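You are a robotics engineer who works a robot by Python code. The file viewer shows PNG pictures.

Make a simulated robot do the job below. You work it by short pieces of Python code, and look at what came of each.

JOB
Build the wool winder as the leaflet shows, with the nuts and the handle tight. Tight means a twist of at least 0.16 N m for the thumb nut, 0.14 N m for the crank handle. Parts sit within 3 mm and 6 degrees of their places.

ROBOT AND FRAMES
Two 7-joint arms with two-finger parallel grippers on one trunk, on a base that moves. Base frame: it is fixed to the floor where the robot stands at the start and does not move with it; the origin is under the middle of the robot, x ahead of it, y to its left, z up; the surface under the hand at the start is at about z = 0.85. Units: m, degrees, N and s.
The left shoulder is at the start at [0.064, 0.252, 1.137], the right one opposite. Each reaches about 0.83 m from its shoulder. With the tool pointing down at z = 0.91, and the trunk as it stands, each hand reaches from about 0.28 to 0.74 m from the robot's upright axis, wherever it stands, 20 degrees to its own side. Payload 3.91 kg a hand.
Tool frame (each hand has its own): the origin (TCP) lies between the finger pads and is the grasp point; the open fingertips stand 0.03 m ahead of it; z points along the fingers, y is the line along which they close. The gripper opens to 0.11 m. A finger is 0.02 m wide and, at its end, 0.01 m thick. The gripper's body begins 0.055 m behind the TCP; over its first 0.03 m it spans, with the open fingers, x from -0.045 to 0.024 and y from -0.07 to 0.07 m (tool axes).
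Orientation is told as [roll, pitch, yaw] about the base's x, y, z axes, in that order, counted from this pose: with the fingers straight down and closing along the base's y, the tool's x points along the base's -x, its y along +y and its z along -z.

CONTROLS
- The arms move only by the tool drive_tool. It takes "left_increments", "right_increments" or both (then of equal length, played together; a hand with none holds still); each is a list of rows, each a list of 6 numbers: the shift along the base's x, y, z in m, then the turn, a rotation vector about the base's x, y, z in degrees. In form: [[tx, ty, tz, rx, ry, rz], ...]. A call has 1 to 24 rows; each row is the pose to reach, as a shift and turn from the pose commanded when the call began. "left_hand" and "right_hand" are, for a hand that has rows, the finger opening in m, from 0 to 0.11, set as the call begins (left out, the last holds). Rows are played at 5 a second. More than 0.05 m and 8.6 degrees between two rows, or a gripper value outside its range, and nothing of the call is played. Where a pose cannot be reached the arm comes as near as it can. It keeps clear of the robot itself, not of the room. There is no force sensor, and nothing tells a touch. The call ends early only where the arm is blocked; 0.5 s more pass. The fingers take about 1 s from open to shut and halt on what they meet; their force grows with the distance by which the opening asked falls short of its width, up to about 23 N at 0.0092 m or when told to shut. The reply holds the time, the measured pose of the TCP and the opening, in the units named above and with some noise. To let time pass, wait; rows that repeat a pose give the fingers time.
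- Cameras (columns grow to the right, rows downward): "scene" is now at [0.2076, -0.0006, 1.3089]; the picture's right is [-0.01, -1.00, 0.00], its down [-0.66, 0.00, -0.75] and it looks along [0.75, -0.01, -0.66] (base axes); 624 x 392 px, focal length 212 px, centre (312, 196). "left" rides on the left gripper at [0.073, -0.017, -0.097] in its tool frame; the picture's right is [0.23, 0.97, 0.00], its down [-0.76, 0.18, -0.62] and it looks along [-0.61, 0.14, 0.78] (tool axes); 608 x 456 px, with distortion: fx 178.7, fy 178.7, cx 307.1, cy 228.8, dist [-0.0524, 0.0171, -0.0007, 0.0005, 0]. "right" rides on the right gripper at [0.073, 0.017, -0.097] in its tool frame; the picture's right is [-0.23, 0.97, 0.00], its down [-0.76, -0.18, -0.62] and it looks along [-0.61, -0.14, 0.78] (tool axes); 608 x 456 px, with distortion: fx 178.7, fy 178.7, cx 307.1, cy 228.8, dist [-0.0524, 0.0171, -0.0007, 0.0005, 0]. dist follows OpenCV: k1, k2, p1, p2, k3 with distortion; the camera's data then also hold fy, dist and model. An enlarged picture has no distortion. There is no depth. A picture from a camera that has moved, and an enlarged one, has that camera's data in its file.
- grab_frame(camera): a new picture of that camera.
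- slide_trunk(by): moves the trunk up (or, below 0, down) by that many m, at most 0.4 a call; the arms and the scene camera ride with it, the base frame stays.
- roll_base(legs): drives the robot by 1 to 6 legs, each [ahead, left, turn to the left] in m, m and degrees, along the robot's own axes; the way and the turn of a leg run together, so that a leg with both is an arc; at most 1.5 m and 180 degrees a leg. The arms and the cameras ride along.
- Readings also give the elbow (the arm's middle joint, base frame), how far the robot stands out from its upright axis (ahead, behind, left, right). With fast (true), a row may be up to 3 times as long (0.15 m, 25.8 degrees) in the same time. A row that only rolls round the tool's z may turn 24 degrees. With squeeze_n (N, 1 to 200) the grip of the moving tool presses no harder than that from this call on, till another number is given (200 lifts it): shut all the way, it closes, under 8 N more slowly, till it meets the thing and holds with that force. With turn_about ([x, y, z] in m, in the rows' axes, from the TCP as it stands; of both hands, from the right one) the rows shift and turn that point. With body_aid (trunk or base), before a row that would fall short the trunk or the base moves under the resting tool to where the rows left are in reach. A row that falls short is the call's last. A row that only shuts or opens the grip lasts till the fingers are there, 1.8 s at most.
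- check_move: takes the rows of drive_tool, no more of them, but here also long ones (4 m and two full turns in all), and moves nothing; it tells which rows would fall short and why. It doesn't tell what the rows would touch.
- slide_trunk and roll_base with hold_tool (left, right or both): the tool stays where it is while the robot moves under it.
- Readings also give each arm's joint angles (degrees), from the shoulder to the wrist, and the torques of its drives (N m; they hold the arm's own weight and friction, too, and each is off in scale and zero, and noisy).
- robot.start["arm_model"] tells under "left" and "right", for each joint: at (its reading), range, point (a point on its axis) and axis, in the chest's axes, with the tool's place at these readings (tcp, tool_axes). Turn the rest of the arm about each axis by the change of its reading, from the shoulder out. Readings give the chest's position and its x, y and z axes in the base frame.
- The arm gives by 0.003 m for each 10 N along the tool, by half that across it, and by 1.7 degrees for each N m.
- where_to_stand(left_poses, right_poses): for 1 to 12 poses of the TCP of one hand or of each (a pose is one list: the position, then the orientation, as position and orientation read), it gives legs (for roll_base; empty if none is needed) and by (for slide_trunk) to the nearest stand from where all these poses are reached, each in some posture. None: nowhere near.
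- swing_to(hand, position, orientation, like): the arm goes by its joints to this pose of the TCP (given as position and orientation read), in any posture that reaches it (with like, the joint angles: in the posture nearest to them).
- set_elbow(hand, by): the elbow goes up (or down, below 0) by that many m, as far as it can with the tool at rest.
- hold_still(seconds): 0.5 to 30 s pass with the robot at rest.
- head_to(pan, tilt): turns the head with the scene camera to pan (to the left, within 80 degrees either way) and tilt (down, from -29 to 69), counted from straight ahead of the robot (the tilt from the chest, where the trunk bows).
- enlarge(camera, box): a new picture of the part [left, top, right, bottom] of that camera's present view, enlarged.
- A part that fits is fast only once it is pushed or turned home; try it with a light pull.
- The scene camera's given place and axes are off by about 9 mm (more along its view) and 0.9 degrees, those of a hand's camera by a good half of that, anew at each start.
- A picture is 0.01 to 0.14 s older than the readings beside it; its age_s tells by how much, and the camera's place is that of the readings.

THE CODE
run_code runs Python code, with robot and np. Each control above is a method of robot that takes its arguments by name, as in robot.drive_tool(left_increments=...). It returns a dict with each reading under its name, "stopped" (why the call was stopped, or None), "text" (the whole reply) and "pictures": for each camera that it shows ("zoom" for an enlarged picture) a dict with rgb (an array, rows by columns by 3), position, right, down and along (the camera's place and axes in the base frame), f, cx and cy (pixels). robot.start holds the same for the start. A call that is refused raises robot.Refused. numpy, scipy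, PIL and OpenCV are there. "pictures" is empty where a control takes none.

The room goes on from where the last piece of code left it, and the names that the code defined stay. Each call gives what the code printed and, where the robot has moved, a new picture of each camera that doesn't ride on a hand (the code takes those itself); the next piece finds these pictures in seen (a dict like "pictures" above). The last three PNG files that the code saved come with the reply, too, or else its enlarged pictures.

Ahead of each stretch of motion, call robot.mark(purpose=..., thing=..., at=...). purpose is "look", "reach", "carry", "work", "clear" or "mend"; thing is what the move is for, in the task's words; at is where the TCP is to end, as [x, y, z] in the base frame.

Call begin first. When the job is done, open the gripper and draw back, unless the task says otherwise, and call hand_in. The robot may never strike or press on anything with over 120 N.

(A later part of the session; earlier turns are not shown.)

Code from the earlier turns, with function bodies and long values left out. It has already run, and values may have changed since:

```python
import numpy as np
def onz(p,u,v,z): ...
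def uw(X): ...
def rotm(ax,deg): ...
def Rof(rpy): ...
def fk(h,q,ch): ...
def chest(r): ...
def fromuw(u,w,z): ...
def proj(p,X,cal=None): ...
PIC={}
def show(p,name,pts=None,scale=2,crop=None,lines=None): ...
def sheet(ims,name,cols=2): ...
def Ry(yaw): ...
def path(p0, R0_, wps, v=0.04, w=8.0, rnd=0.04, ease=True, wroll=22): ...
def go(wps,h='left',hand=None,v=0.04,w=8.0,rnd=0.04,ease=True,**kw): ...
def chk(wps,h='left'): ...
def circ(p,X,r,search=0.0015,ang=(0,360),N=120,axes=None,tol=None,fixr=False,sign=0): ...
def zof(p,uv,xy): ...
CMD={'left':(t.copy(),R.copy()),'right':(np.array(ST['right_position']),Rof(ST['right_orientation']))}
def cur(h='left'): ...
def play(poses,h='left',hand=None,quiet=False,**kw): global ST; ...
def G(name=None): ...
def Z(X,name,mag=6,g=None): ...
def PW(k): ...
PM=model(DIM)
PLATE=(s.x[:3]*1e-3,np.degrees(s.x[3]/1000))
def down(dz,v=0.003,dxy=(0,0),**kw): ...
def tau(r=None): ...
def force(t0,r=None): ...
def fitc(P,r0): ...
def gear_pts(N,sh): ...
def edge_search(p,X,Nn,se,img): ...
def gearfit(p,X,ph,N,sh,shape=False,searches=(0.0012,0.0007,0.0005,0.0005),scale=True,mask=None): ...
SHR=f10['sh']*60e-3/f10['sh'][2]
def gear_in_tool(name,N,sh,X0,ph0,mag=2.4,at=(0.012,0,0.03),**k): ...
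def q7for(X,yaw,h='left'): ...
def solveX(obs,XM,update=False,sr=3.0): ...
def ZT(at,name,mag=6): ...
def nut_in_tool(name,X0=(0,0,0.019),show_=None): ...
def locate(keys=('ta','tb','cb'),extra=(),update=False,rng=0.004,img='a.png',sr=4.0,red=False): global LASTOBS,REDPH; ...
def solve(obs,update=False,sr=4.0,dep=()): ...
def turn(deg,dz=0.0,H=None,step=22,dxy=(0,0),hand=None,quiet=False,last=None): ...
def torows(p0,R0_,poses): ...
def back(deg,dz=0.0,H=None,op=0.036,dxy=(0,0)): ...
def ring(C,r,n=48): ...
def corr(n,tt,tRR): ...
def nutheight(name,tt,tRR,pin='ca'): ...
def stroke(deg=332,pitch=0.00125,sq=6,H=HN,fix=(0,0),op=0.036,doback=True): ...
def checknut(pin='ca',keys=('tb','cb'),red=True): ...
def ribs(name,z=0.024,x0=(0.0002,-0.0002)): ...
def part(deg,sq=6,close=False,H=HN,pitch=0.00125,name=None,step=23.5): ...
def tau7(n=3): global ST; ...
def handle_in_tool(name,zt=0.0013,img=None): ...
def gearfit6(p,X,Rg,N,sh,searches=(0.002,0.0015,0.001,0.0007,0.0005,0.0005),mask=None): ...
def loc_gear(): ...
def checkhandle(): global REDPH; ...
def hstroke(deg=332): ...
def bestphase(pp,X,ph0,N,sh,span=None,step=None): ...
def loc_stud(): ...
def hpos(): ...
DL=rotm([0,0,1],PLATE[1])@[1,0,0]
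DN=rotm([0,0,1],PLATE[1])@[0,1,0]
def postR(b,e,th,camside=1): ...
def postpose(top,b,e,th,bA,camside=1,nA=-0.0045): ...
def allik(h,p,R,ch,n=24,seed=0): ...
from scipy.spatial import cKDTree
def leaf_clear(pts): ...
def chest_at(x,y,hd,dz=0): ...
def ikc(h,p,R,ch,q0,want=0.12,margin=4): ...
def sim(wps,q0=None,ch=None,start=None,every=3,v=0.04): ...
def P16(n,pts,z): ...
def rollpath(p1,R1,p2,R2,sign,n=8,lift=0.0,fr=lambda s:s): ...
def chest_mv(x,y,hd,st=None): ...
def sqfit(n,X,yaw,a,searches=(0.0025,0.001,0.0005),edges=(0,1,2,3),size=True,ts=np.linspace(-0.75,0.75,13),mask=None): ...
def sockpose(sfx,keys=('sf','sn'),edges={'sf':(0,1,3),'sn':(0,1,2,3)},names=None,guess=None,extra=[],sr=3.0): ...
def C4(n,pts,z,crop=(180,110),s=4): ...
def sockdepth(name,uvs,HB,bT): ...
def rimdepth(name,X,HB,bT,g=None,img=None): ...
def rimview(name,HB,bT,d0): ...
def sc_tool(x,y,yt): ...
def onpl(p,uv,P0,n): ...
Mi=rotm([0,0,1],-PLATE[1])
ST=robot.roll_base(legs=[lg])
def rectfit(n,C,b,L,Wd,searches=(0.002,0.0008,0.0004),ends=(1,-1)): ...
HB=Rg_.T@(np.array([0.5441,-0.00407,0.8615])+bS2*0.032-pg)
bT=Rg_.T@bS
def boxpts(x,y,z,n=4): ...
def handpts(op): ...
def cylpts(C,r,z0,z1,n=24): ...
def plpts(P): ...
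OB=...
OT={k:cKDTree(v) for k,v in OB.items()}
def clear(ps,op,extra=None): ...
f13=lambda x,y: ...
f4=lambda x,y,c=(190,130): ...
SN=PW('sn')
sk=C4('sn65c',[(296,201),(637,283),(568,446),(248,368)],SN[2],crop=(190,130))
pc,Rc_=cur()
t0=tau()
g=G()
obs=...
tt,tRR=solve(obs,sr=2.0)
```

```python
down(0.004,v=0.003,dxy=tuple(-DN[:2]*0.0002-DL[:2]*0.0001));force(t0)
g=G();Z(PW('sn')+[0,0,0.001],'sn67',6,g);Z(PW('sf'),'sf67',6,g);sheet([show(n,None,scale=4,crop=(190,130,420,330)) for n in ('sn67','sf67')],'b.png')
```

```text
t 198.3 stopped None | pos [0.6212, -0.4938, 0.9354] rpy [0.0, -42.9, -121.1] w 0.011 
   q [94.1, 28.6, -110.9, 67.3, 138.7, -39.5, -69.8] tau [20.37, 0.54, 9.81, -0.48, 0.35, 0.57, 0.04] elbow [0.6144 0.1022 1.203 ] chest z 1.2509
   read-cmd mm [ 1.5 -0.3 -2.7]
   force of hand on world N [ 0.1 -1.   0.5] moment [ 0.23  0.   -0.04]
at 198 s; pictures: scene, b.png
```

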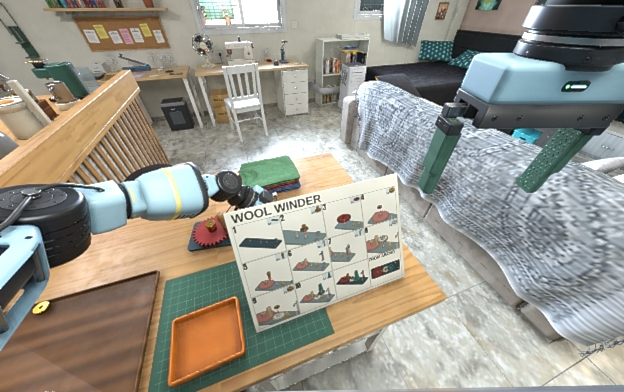

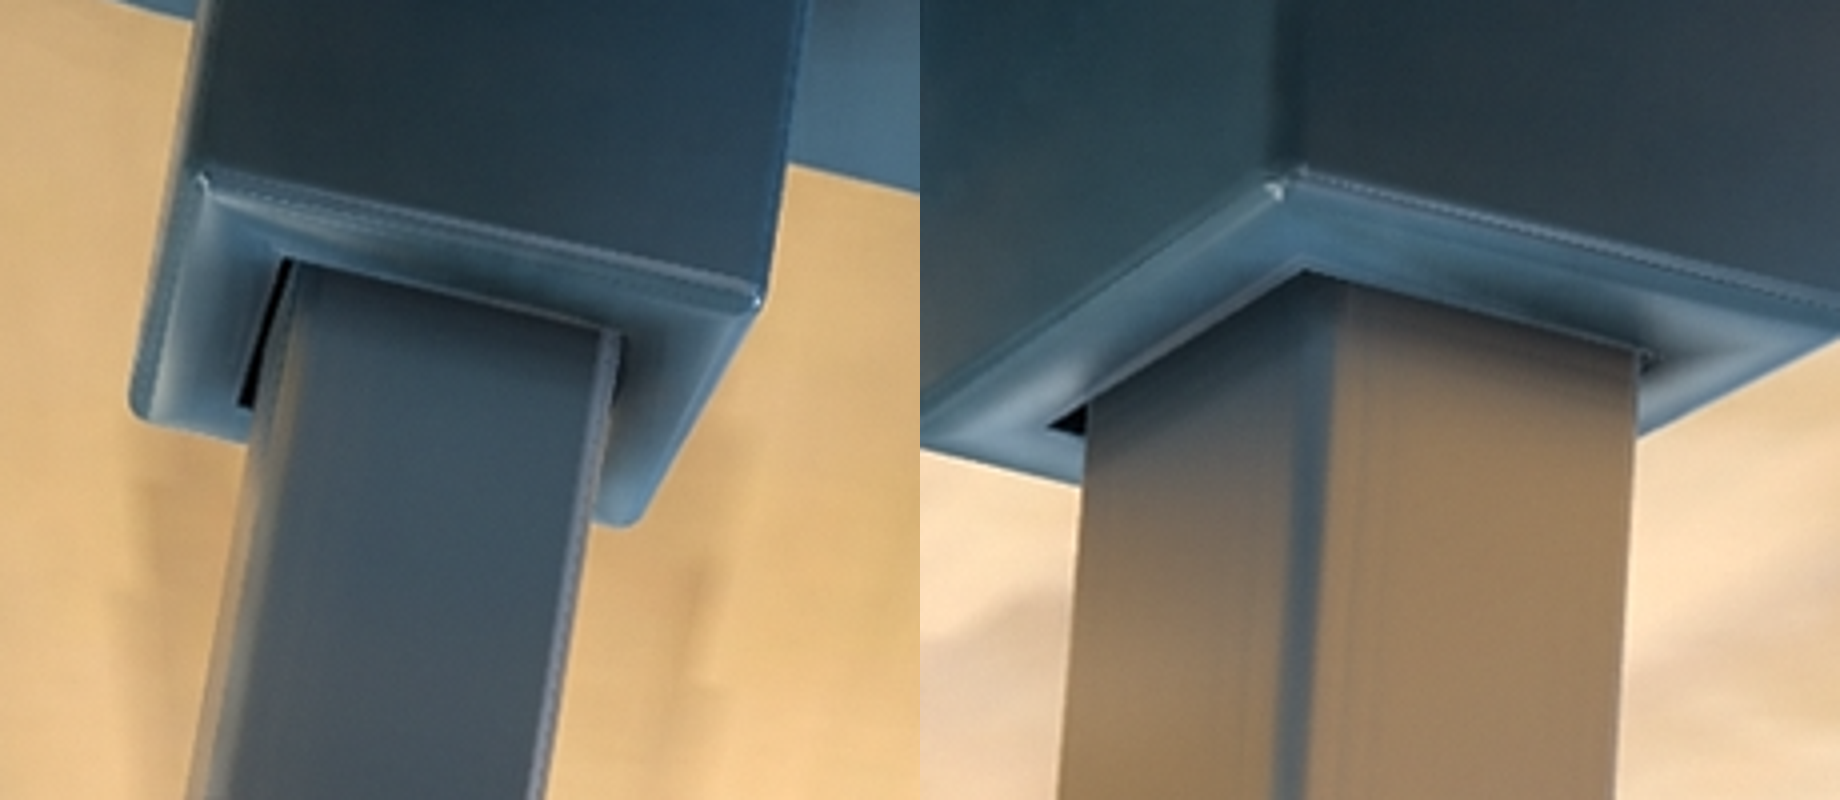

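```python
robot.mark(purpose='work',thing='short yarn guide post',at=(cur()[0]-[0,0,0.018]).tolist())
t0=tau();down(0.023,v=0.005);force(t0)
im1=rimview('rim68',HB,bT,0.0215)
p=ZT([0,0,0.02],'sp68t',3);sheet([im1,show(p,None,scale=1.3)],'b.png');g=G();show(g,'a.png',scale=1.6)
```

```text
t 199.7 stopped None | pos [0.6219, -0.493, 0.9181] rpy [0.1, -43.7, -121.2] w 0.011 
   q [90.7, 27.9, -109.1, 64.7, 138.5, -39.5, -72.4] tau [16.06, 1.47, 5.1, -0.54, -0.23, -0.09, 0.0] elbow [0.6124 0.1007 1.1864] chest z 1.25
   read-cmd mm [2.2 0.5 3. ]
   force of hand on world N [-0.2  3.  -8.1] moment [-0.16  0.11 -0.02]
at 200 s; pictures: scene, b.png, a.png
```

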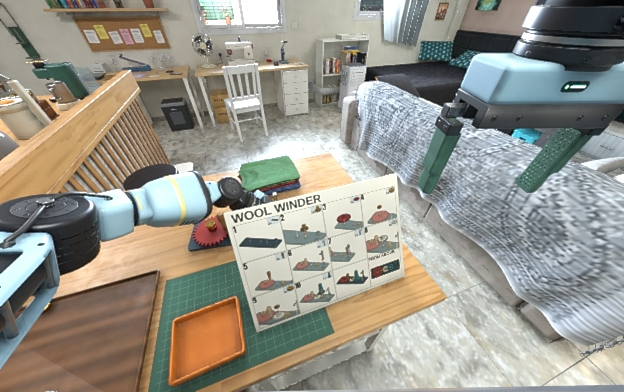

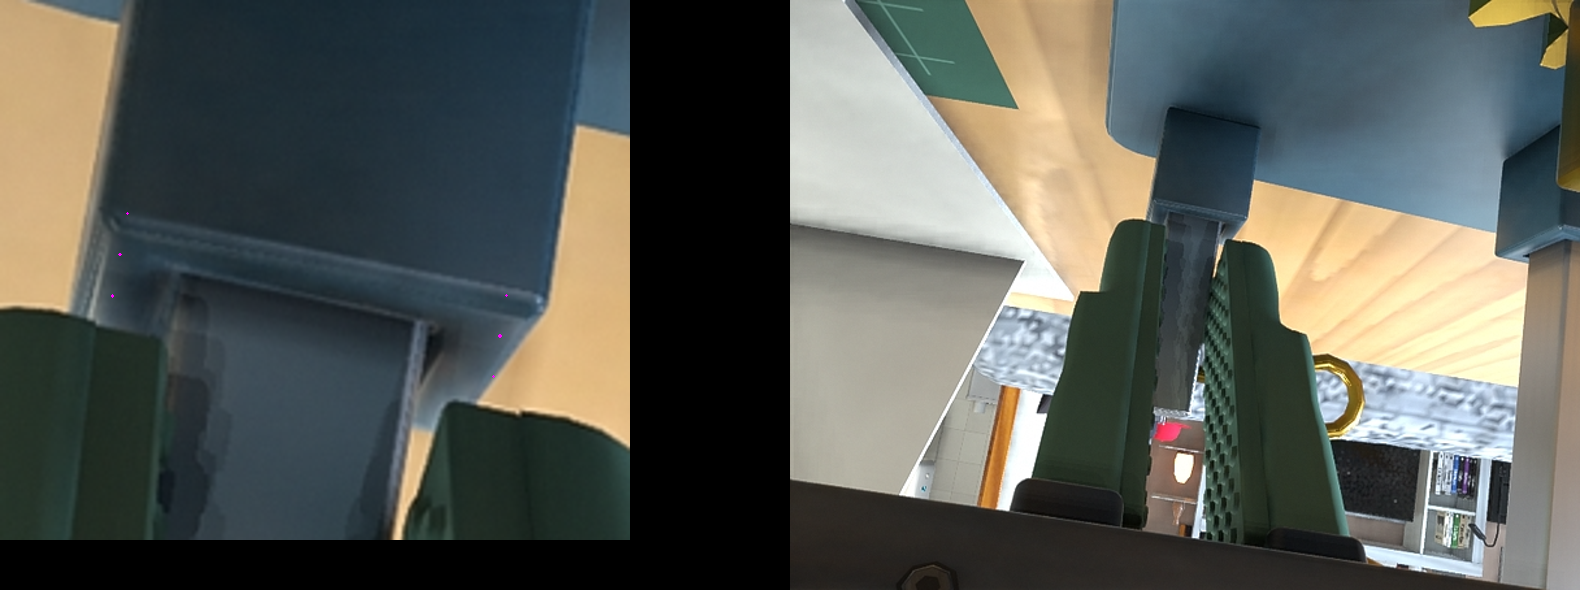

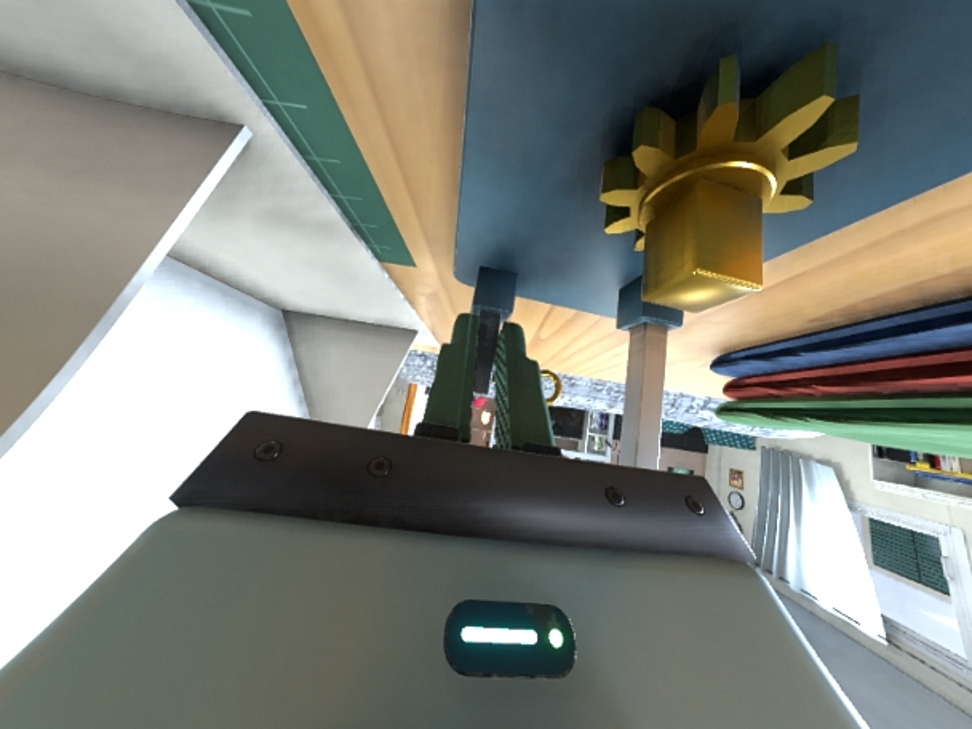

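```python
pc,Rc_=cur()
play([(pc-[0,0,0.003],Rc_),(pc-[0,0,0.003],Rc_),(pc,Rc_),(pc+[0,0,0.004],Rc_),(pc+[0,0,0.0065],Rc_)]);force(t0)
im2=rimview('rim69',HB,bT,0.0215);sheet([im1,im2],'b.png')
```

```text
t 201.1 stopped None | pos [0.6213, -0.4934, 0.9199] rpy [0.0, -43.1, -121.1] w 0.011 
   q [91.4, 28.1, -109.3, 65.5, 137.7, -39.5, -71.2] tau [20.06, 1.33, 9.43, -1.04, 0.32, 0.35, -0.04] elbow [0.6105 0.1014 1.1859] chest z 1.2505
   read-cmd mm [ 1.6  0.1 -1.7]
   force of hand on world N [ 1.4  1.2 -0.3] moment [-0.08  0.25 -0.25]
at 201 s; pictures: scene, b.png
```

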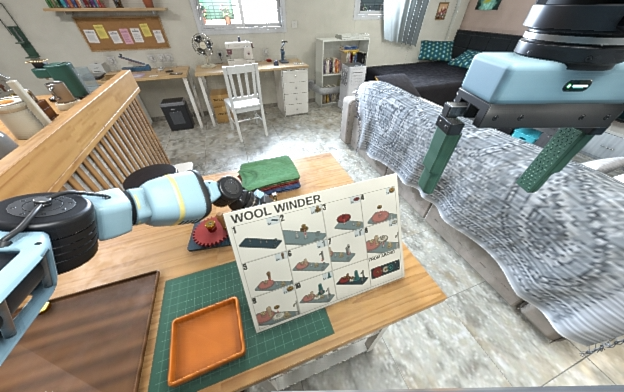

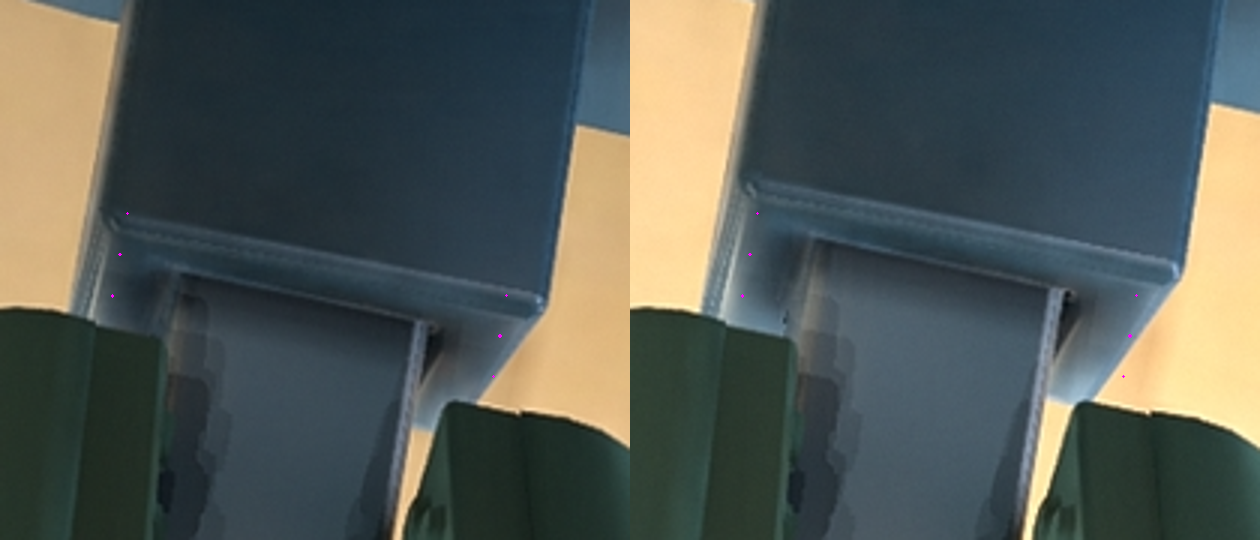

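```python
pc,Rc_=cur();p1=pc-[0,0,0.0015];p2=p1-Rc_[:,2]*0.085;RL=Ry(-100);p3=np.r_[PW([0.10,0,0])[:2],1.035]
ps=path(p1,Rc_,[(p2,Rc_),(p2+[0,0,0.035]-DL*0.03,Rof([0,-28,-116])),(p3,RL)],0.03,8,0.02)
OB['shortpost']=plpts(np.r_[boxpts((0.24,0.252),(-0.042,-0.03),(0.02,0.061),6),boxpts((0.245,0.247),(-0.03,0.01),(0.04,0.062),6)]);OT['shortpost']=cKDTree(OB['shortpost'])
print(len(ps),clear(ps,0.02));sim([(p2,Rc_),(p2+[0,0,0.035]-DL*0.03,Rof([0,-28,-116])),(p3,RL)])
play([(pc-[0,0,0.0035],Rc_)],quiet=True);force(t0)
robot.mark(purpose='clear',thing='short yarn guide post',at=p3.tolist())
play([(pc-[0,0,0.002],Rc_),(p1,Rc_),(p1,Rc_)]+ps,hand=0.020)
pts=fk('left',ST['left_joint angles'],chest(ST))[2];print(uw(pts[3]),leaf_clear(pts))
g=G('g70');show(g,'a.png',scale=1.6,pts=proj(g,np.array([PW(k) for k in PM])))
```

```text
10 {'longpost': 29, 'ring': 9, 'handle': 25, 'pinb': 48, 'pinion': 44, 'leaf': 60, 'prop': 67, 'shortpost': 5}
0 [ 0.756 -0.226  0.95 ] [  95.   33. -110.   72.  137.  -41.  -69.] 0.0 elbow [0.612 0.13  1.209] wrist [ 0.781 -0.098  1.089] leaf 0.081
3 [ 0.773 -0.166  1.015] [ 113.   37. -122.   80.  128.  -47.  -50.] 0.0 elbow [0.607 0.153 1.291] wrist [ 0.782 -0.077  1.183] leaf 0.086
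6 [ 0.8   -0.147  1.031] [ 119.   25. -132.   70.  124.  -61.  -33.] 0.0 elbow [0.607 0.092 1.327] wrist [ 0.8   -0.123  1.219] leaf 0.108
7 [ 0.811 -0.14   1.035] [ 119.   21. -134.   64.  124.  -67.  -30.] 0.0 elbow [0.606 0.066 1.328] wrist [ 0.811 -0.14   1.225] leaf 0.119
   force of hand on world N [ 0.1  3.  -2. ] moment [-0.18 -0.09  0.11]
t 204.6 stopped None | pos [0.7165, -0.4075, 1.0325] rpy [-0.3, 0.0, -100.2] w 0.0201 
   q [114.4, 23.6, -124.2, 62.6, 115.8, -71.9, -28.2] tau [21.26, 0.05, 7.26, -2.08, 0.0, 0.15, 0.06] elbow [0.6121 0.0766 1.3089] chest z 1.2527
   read-cmd mm [ 2.6  1.4 -2.5]
[0.6108 0.0782 1.3081] 0.12167470852185404
at 205 s; pictures: scene, a.png
```

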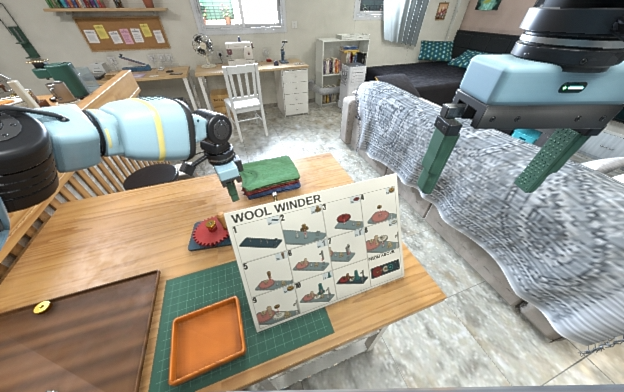

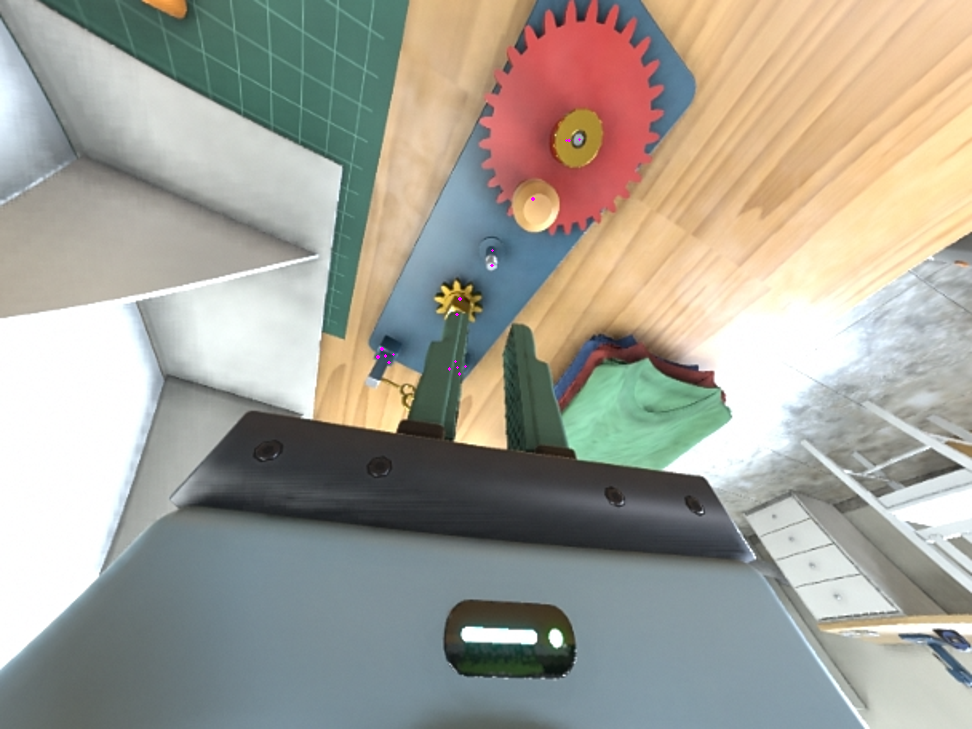

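```python
tt,tRR=locate(('ta','tb','cb'),red=False,img='a.png')
Z(PW('rg'),'rg70',2.2,g);Z(PW('cc')+[0,0,0.01],'pn70',6,g)
pr_=corr('rg70',tt,tRR);f=bestphase(pr_,PW('rg'),PLATE[1],30,SHR);print('red',f['ph']-PLATE[1],f['n'],Mi@(f['X']-PW('rg'))*1000,f['s']);i1=show(pr_,None,pts=f['pts'],scale=1.5)
pp_=corr('pn70',tt,tRR);SHP=np.array([0.0234,0.0009,0.020,0.0026,0.0152,0.0028])
f2=gearfit(pp_,PW('cc')+[0,0,0.01],PLATE[1]+180,10,SHP,shape=True,searches=(0.002,0.001,0.0006,0.0004));print('pinion',f2['ph']-PLATE[1]-180,Mi@(f2['X']-PW('cc'))*1000);i2=show(pp_,None,pts=f2['pts'],scale=3,crop=(150,90,460,370))
sheet([i1,i2],'b.png')
```

```text
seen-cmd mm [ 0.98  0.39 -1.73] deg [-0.    0.22 -0.18] res [0.03, 0.08, 0.13]
red -5.786756826462252 399 [-0.2262  0.1274  0.    ] 0.9961583962731788
gear [ 0.687  -0.4544  0.8771] phase 58.93 scale 1.0000 n 115 of 150 rms 0.030 scaled [ 0.687  -0.4544  0.8771] [23.32  1.12 19.89  2.63 15.15  2.9 ]
pinion -0.031207027598668446 [-0.1765  0.3696 10.    ]
at 205 s; pictures: a.png, b.png
```

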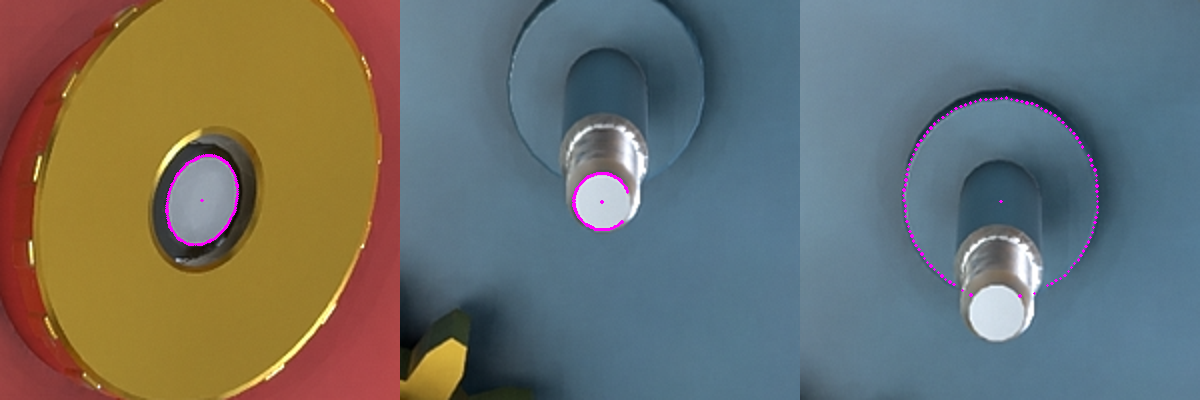

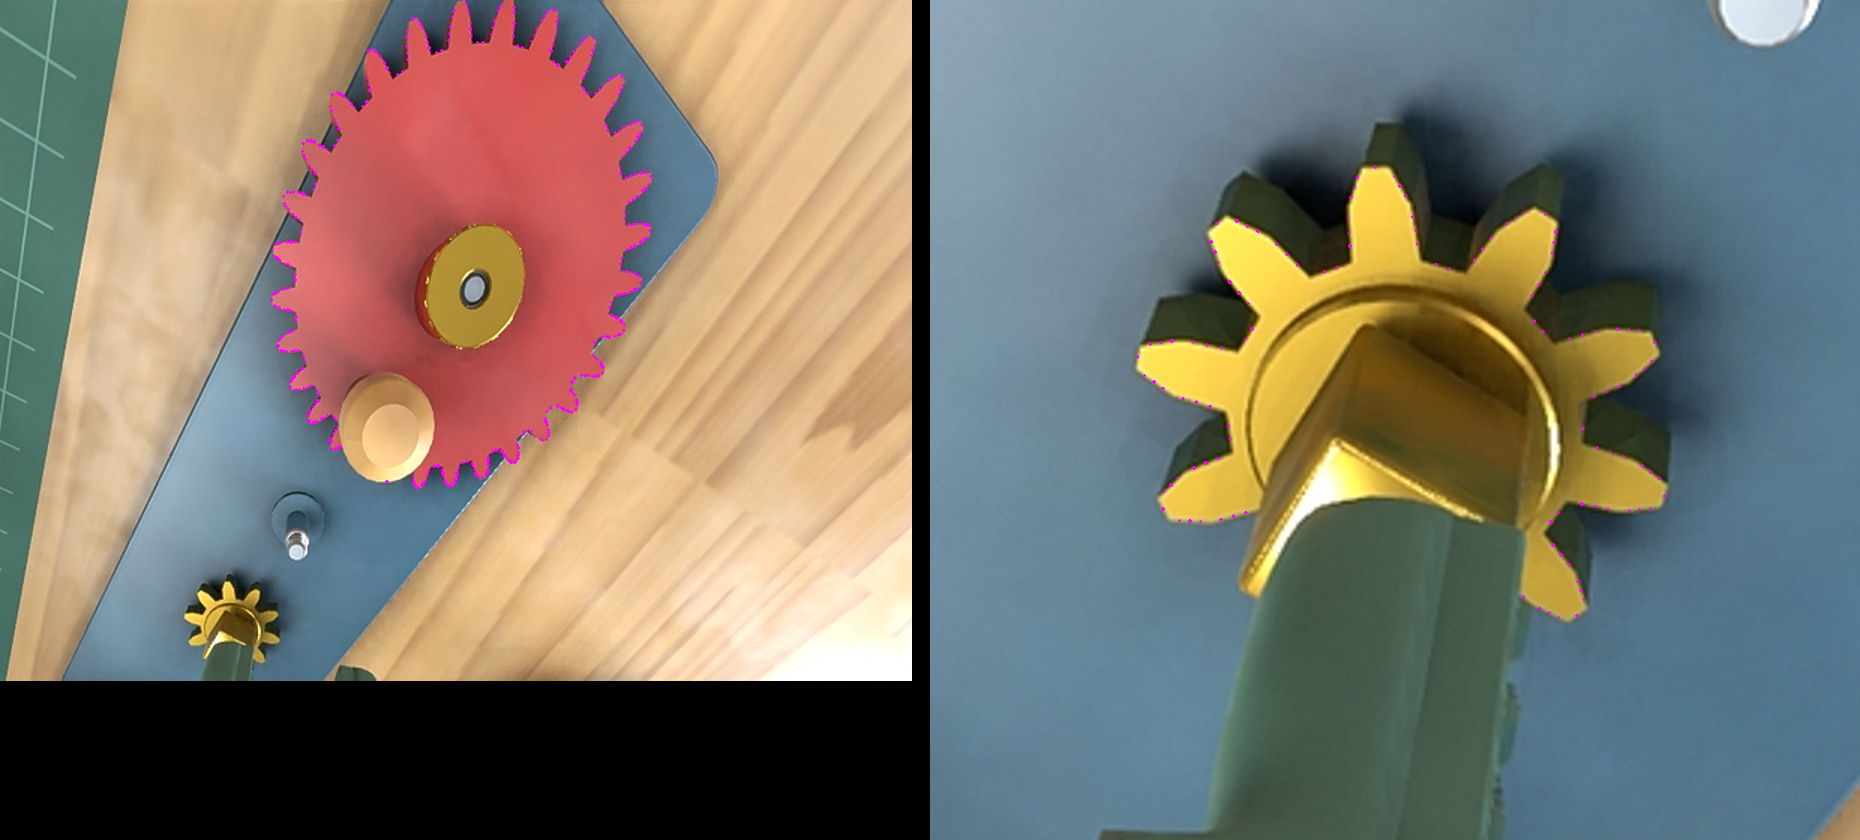

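```python
Z(PW('cs')+[0,0,0.058],'hd70',6,g);ph_=corr('hd70',tt,tRR)
Xh=onz(pr_,387/1.5,430/1.5,0.949);c=circ(ph_,Xh,0.0065,search=0.001);print(c['r'],c['frac']);d=Mi@(c['X']-f['X']);print(d,np.hypot(*d[:2]),np.degrees(np.arctan2(d[1],d[0])))
print(zof(ph_,c['uv'],f['X']+rotm([0,0,1],f['ph'])@[0.0428,0,0]))
show(ph_,'a.png',scale=1.5,pts=c['pts'])
```

```text
0.007928808785243996 0.9916666666666667
[ 0.0428 -0.0041  0.0719] 0.04301582586845282 -5.534812270586749
(np.float64(0.9500506804672666), np.float64(0.00018236589228985402))
at 205 s; pictures: a.png
```

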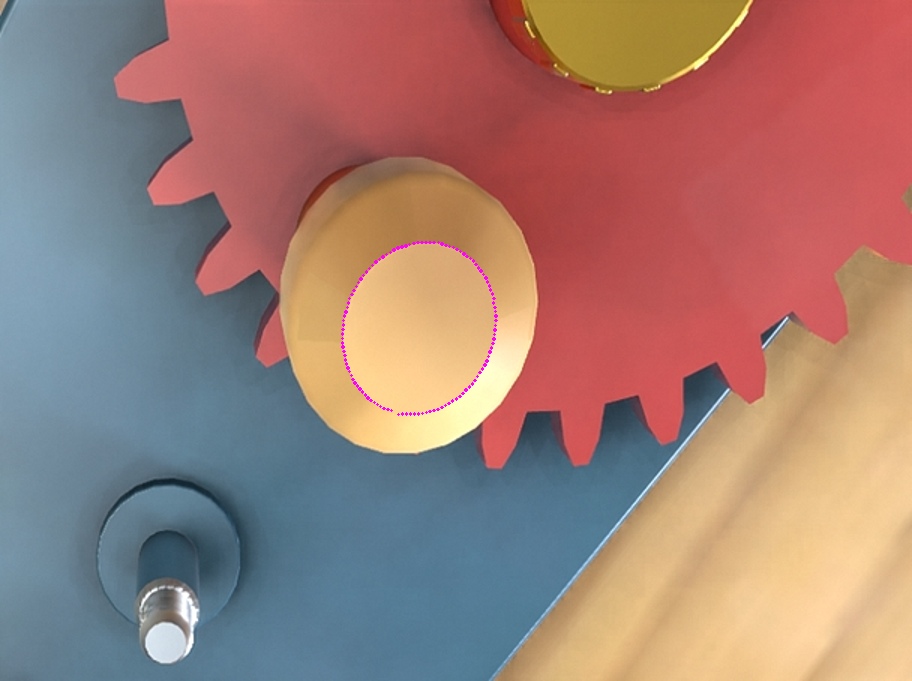

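```python
CMD['left']=(tt,tRR);REDPH=f['ph']
RL=Ry(-105);ph_t=np.r_[(PW('ca')+rotm([0,0,1],PLATE[1]-0.3)@[0.0428,0,0])[:2],0.963]
robot.mark(purpose='reach',thing='crank handle',at=ph_t.tolist())
go([(ph_t+[0,0,0.035],RL),(ph_t,RL)],hand=0.046,v=0.025,rnd=0.02)
g=G('g71');show(g,'b.png',scale=1.6)
tt,tRR=locate(('ta','cb'),red=True,img='a.png')
```

```text
t 205.9 stopped None | pos [0.7439, -0.3611, 0.9627] rpy [0.4, 0.2, -104.8] w 0.046 
   q [106.0, 30.0, -121.6, 63.6, 107.9, -67.0, -35.0] tau [20.43, -0.22, 8.15, -1.86, -0.03, 0.16, -0.02] elbow [0.6118 0.1149 1.2629] chest z 1.2534
   read-cmd mm [ 0.7 -1.3 -0.3]
  weak cb 0.49 12.29
gear [ 0.7667 -0.321   0.8771] phase -126.95 scale 0.9934 n 383 of 450 rms 0.074 scaled [ 0.7668 -0.3212  0.8759] 
seen-cmd mm [-1.51 -2.2   0.82] deg [ 0.19 -0.08 -0.08] res [0.01, 0.04, 0.14]
red phase rel. plate -5.99
at 206 s; pictures: scene, b.png, a.png
```

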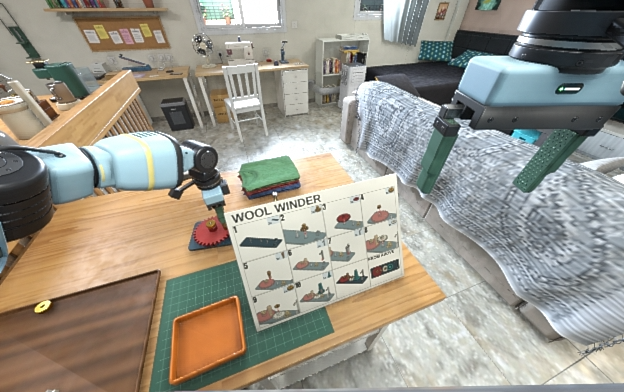

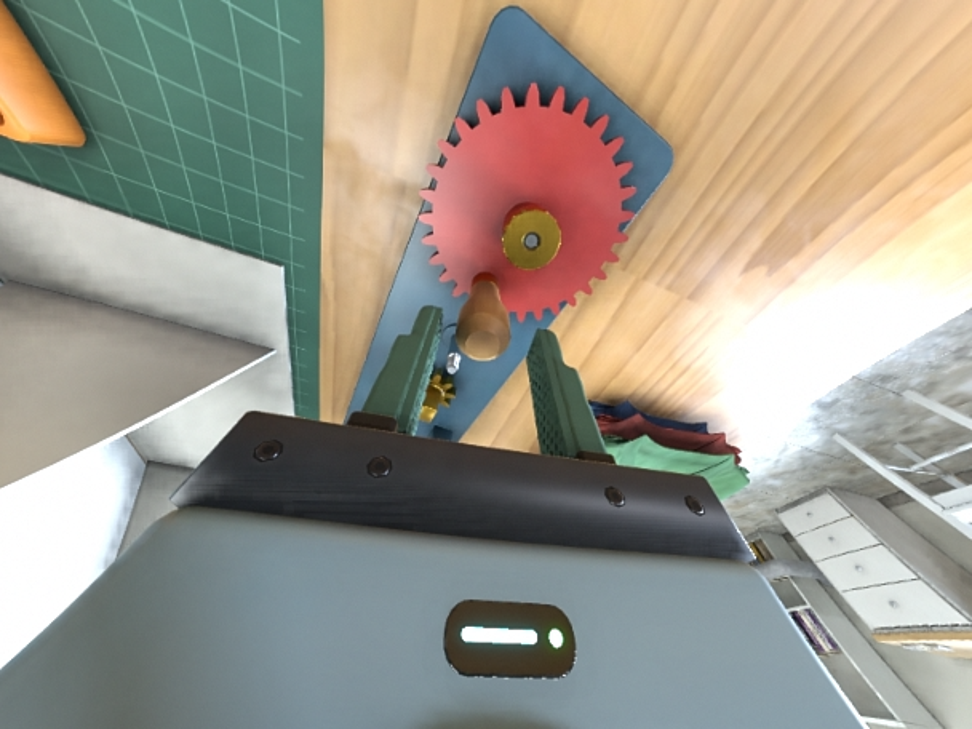

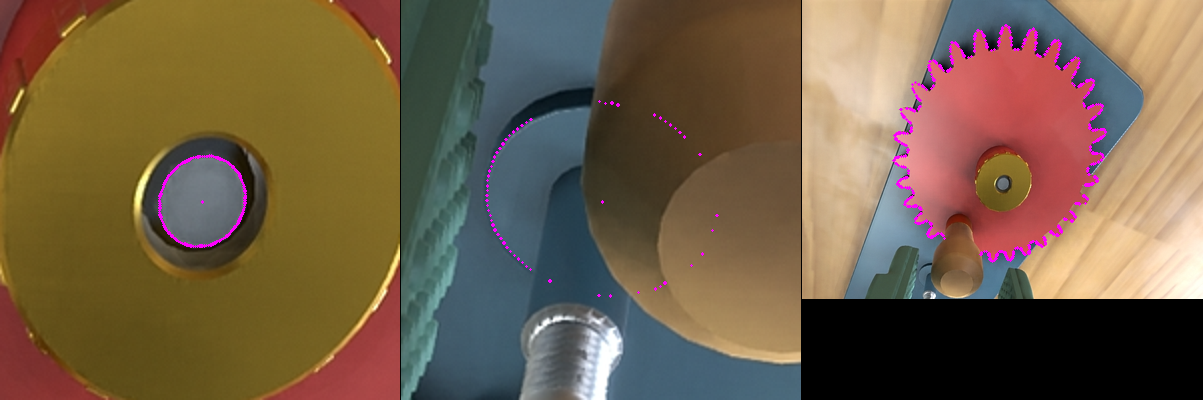

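```python
robot.mark(purpose='work',thing='crank handle',at=cur()[0].tolist())
pc,Rc_=cur();t0=tau();sh_=Rc_[:,1]*0.0008
play([(pc+sh_,Rc_)]*6,hand=0.0,squeeze_n=4);force(t0)
REDPH=PLATE[1]-0.5
tt,tRR=locate(('ta','tb'),red=True,img='a.png')
```

```text
t 208.6 stopped None | pos [0.7432, -0.3621, 0.9645] rpy [0.5, 0.1, -104.8] w 0.026 
   q [106.0, 30.0, -121.4, 63.5, 107.8, -67.1, -35.1] tau [20.28, 0.47, 7.48, -1.75, -0.02, -0.18, 0.06] elbow [0.6147 0.1124 1.2642] chest z 1.2534
   read-cmd mm [-0.8 -2.1  1.5]
   force of hand on world N [-0.8  2.   0.2] moment [-0.04 -0.05  0.08]
  weak tb 0.48 2.73
gear [ 0.7665 -0.3203  0.8771] phase -121.95 scale 0.9886 n 372 of 450 rms 0.076 scaled [ 0.7667 -0.3207  0.8751] 
seen-cmd mm [-1.59 -2.8   1.22] deg [ 0.34 -0.11 -0.51] res [0.04, 0.08, 0.24]
red phase rel. plate -1.43
at 209 s; pictures: scene, a.png
```

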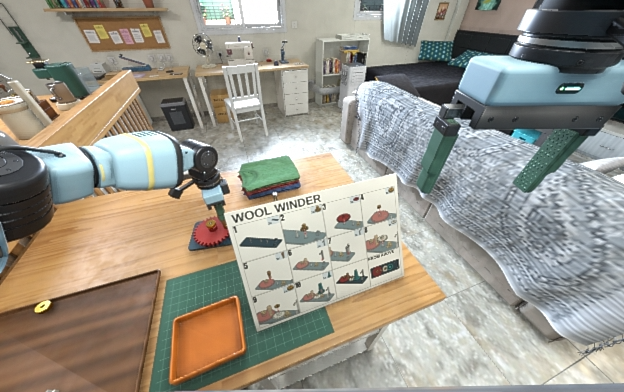

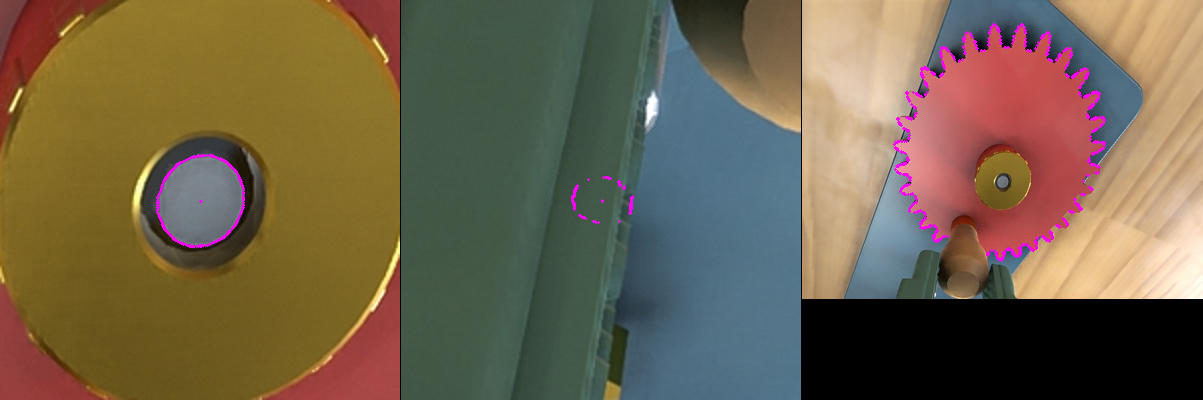

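```python
pc,Rc_=cur();pup=pc+[0,0,0.05]
robot.mark(purpose='clear',thing='crank handle',at=pup.tolist())
play([cur()]+path(pc,Rc_,[(pup,Rc_)],0.025),hand=0.046,squeeze_n=200)
REDPH=PLATE[1]-0.8
tt,tRR=locate(('ta','tb','cb'),red=True,img='a.png')
Wp=[(fromuw(0.74,0.12,1.02),Ry(-85)),(np.array([0.5685,0.110,0.955]),Ry(-65))];sim(Wp);chk(Wp)
```

```text
t 210.3 stopped None | pos [0.7441, -0.3602, 1.0147] rpy [0.5, 0.1, -104.8] w 0.0459 
   q [110.7, 32.0, -119.3, 66.3, 107.9, -72.3, -34.3] tau [19.64, -0.44, 8.37, -1.89, 0.08, -0.07, -0.02] elbow [0.6103 0.1256 1.2896] chest z 1.2534
   read-cmd mm [ 0.1 -0.2  1.7]
gear [ 0.7658 -0.3223  0.8771] phase -121.98 scale 0.9870 n 377 of 450 rms 0.077 scaled [ 0.7661 -0.3228  0.8741] 
seen-cmd mm [-0.61 -0.92  2.23] deg [ 0.13 -0.18  0.2 ] res [0.05, 0.15, 0.09, 0.25]
red phase rel. plate -0.74
0 [ 0.808 -0.049  1.014] [ 113.   38. -121.   74.  107.  -71.  -30.] 0.0 elbow [0.603 0.162 1.295] wrist [ 0.808 -0.049  1.204] leaf 0.133
3 [0.766 0.055 1.018] [ 120.   57. -125.   92.  101.  -71.  -20.] 0.0 elbow [0.559 0.264 1.302] wrist [0.766 0.055 1.208] leaf 0.171
6 [0.705 0.146 1.01 ] [ 126.   77. -129.  107.   92.  -76.  -13.] 0.0 elbow [0.486 0.35  1.276] wrist [0.705 0.146 1.2  ] leaf 0.23
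9 [0.616 0.211 0.987] [ 127.  100. -127.  122.   80.  -83.  -10.] 0.0 elbow [0.379 0.406 1.219] wrist [0.615 0.211 1.177] leaf 0.288
12 [0.526 0.276 0.963] [ 120.  123. -121.  130.   73.  -86.  -16.] 0.0 elbow [0.252 0.414 1.182] wrist [0.526 0.276 1.153] leaf 0.359
13 [0.497 0.298 0.955] [ 117.  130. -119.  131.   71.  -85.  -19.] 0.0 elbow [0.21  0.407 1.179] wrist [0.497 0.298 1.145] leaf 0.379
every row is in reach
at 210 s; pictures: scene, a.png
```

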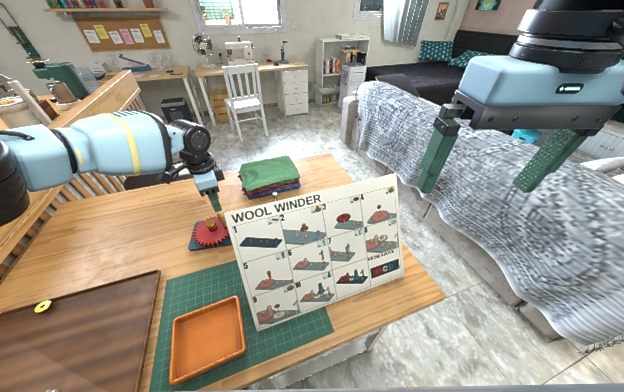

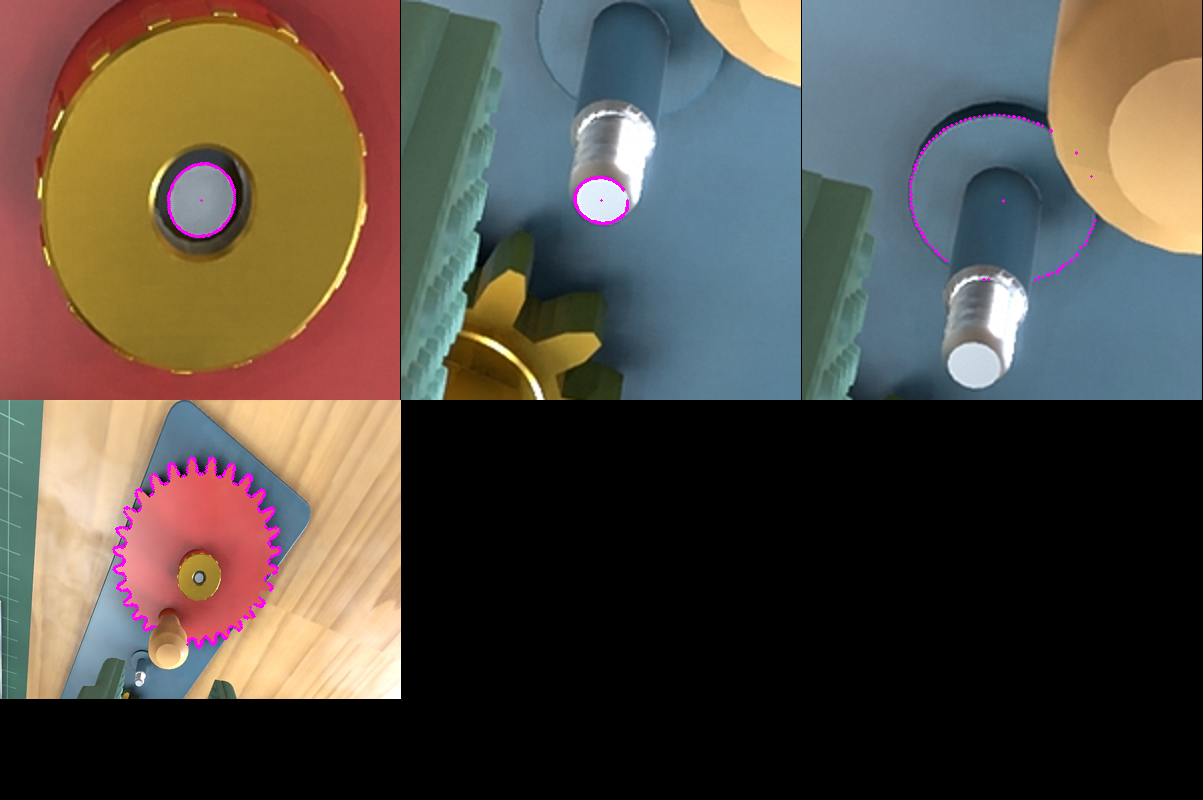

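```python
robot.mark(purpose='reach',thing='white gear',at=[0.5685,0.110,0.899])
Wp=[(fromuw(0.72,0.13,1.01),Ry(-83)),(np.array([0.5685,0.110,0.945]),Ry(-60))]
go(Wp,hand=0.046,v=0.045,rnd=0.08)
g=G('g72');show(g,'a.png',scale=1.6)
p=Z([0.5685,0.110,0.867],'w72',2.8,g);Z([0.5685,0.110,0.88],'wh72',6,g)
SHW=np.array([0.0394,0.0011,0.036,0.0026,0.0312,0.0032])
fw=bestphase(p,np.array([0.5685,0.110,0.866]),0,18,SHW);print(fw['X'],fw['ph'],fw['s'],fw['n'],fw['Xs'])
show(p,'b.png',scale=1.6,pts=fw['pts'])
```

```text
t 213.4 stopped None | pos [0.5679, 0.1093, 0.9472] rpy [0.3, 0.1, -60.2] w 0.0459 
   q [114.8, 129.1, -119.4, 131.4, 70.8, -82.5, -13.0] tau [-2.22, -2.05, 8.32, 1.52, 0.05, -0.09, 0.09] elbow [0.2137 0.4129 1.1864] chest z 1.2511
   read-cmd mm [-0.6 -0.7  2.2]
[0.5681 0.1125 0.866 ] -11.694865426839696 0.9797038154779165 258 [0.5691 0.1113 0.8624]
at 213 s; pictures: scene, a.png, b.png
```

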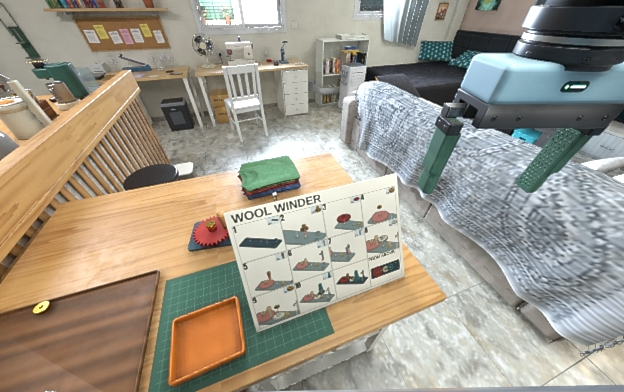

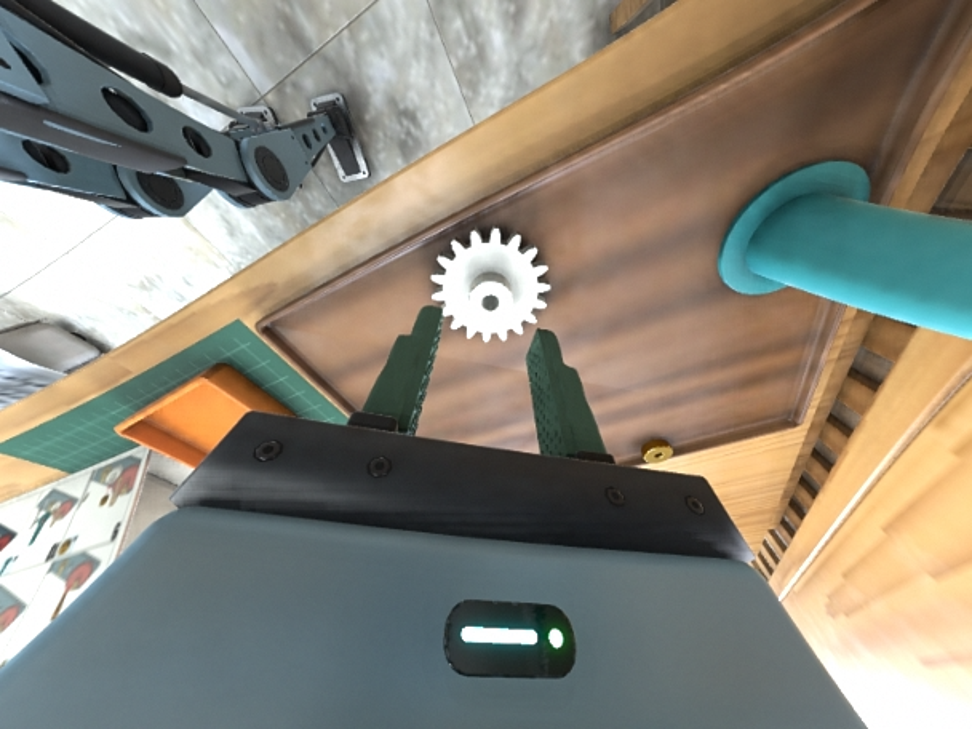

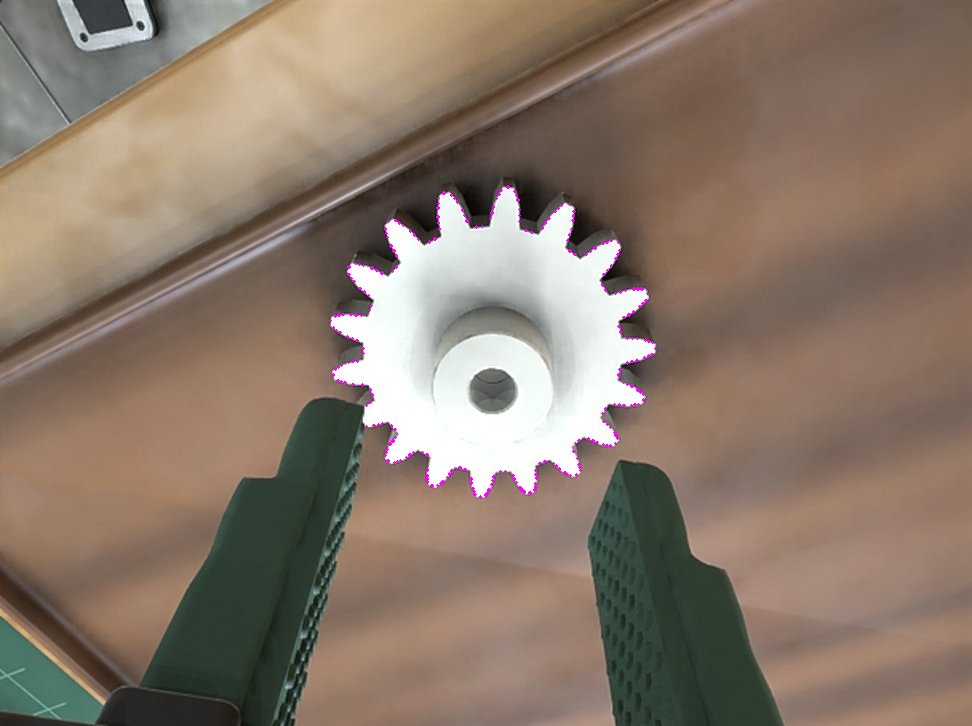

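```python
t0=tau();go([(np.array([0.569,0.1114,0.898]),Ry(-60))],v=0.02,hand=0.040);force(t0)
ph0=fw['ph']+60
fr=gear_in_tool('w73',18,SHW,[0,0,0.034],ph0,mag=2.4,at=(0.005,0,0.03),searches=(0.003,0.0015,0.0008,0.0005));show('w73','b.png',scale=1.6,pts=fr['pts'])
```

```text
t 214.7 stopped None | pos [0.5685, 0.1108, 0.8988] rpy [0.3, 0.1, -60.2] w 0.0398 
   q [115.7, 126.6, -129.8, 126.7, 65.3, -74.5, -12.2] tau [-1.98, -1.83, 8.57, 1.86, -0.03, 0.16, -0.02] elbow [0.2211 0.411  1.1848] chest z 1.2525
   read-cmd mm [-0.5 -0.6  0.8]
   force of hand on world N [-0.1 -0.2  0.3] moment [-0.11 -0.2  -0.11]
gear [-0.0007 -0.0006 -0.034 ] phase 48.33 scale 0.9957 n 200 of 270 rms 0.073 scaled [-0.0004 -0.0005 -0.0346] 
   in tool [ 0.0004 -0.0005  0.0346] phase from +x_tool -131.67286429660828
at 215 s; pictures: scene, b.png
```

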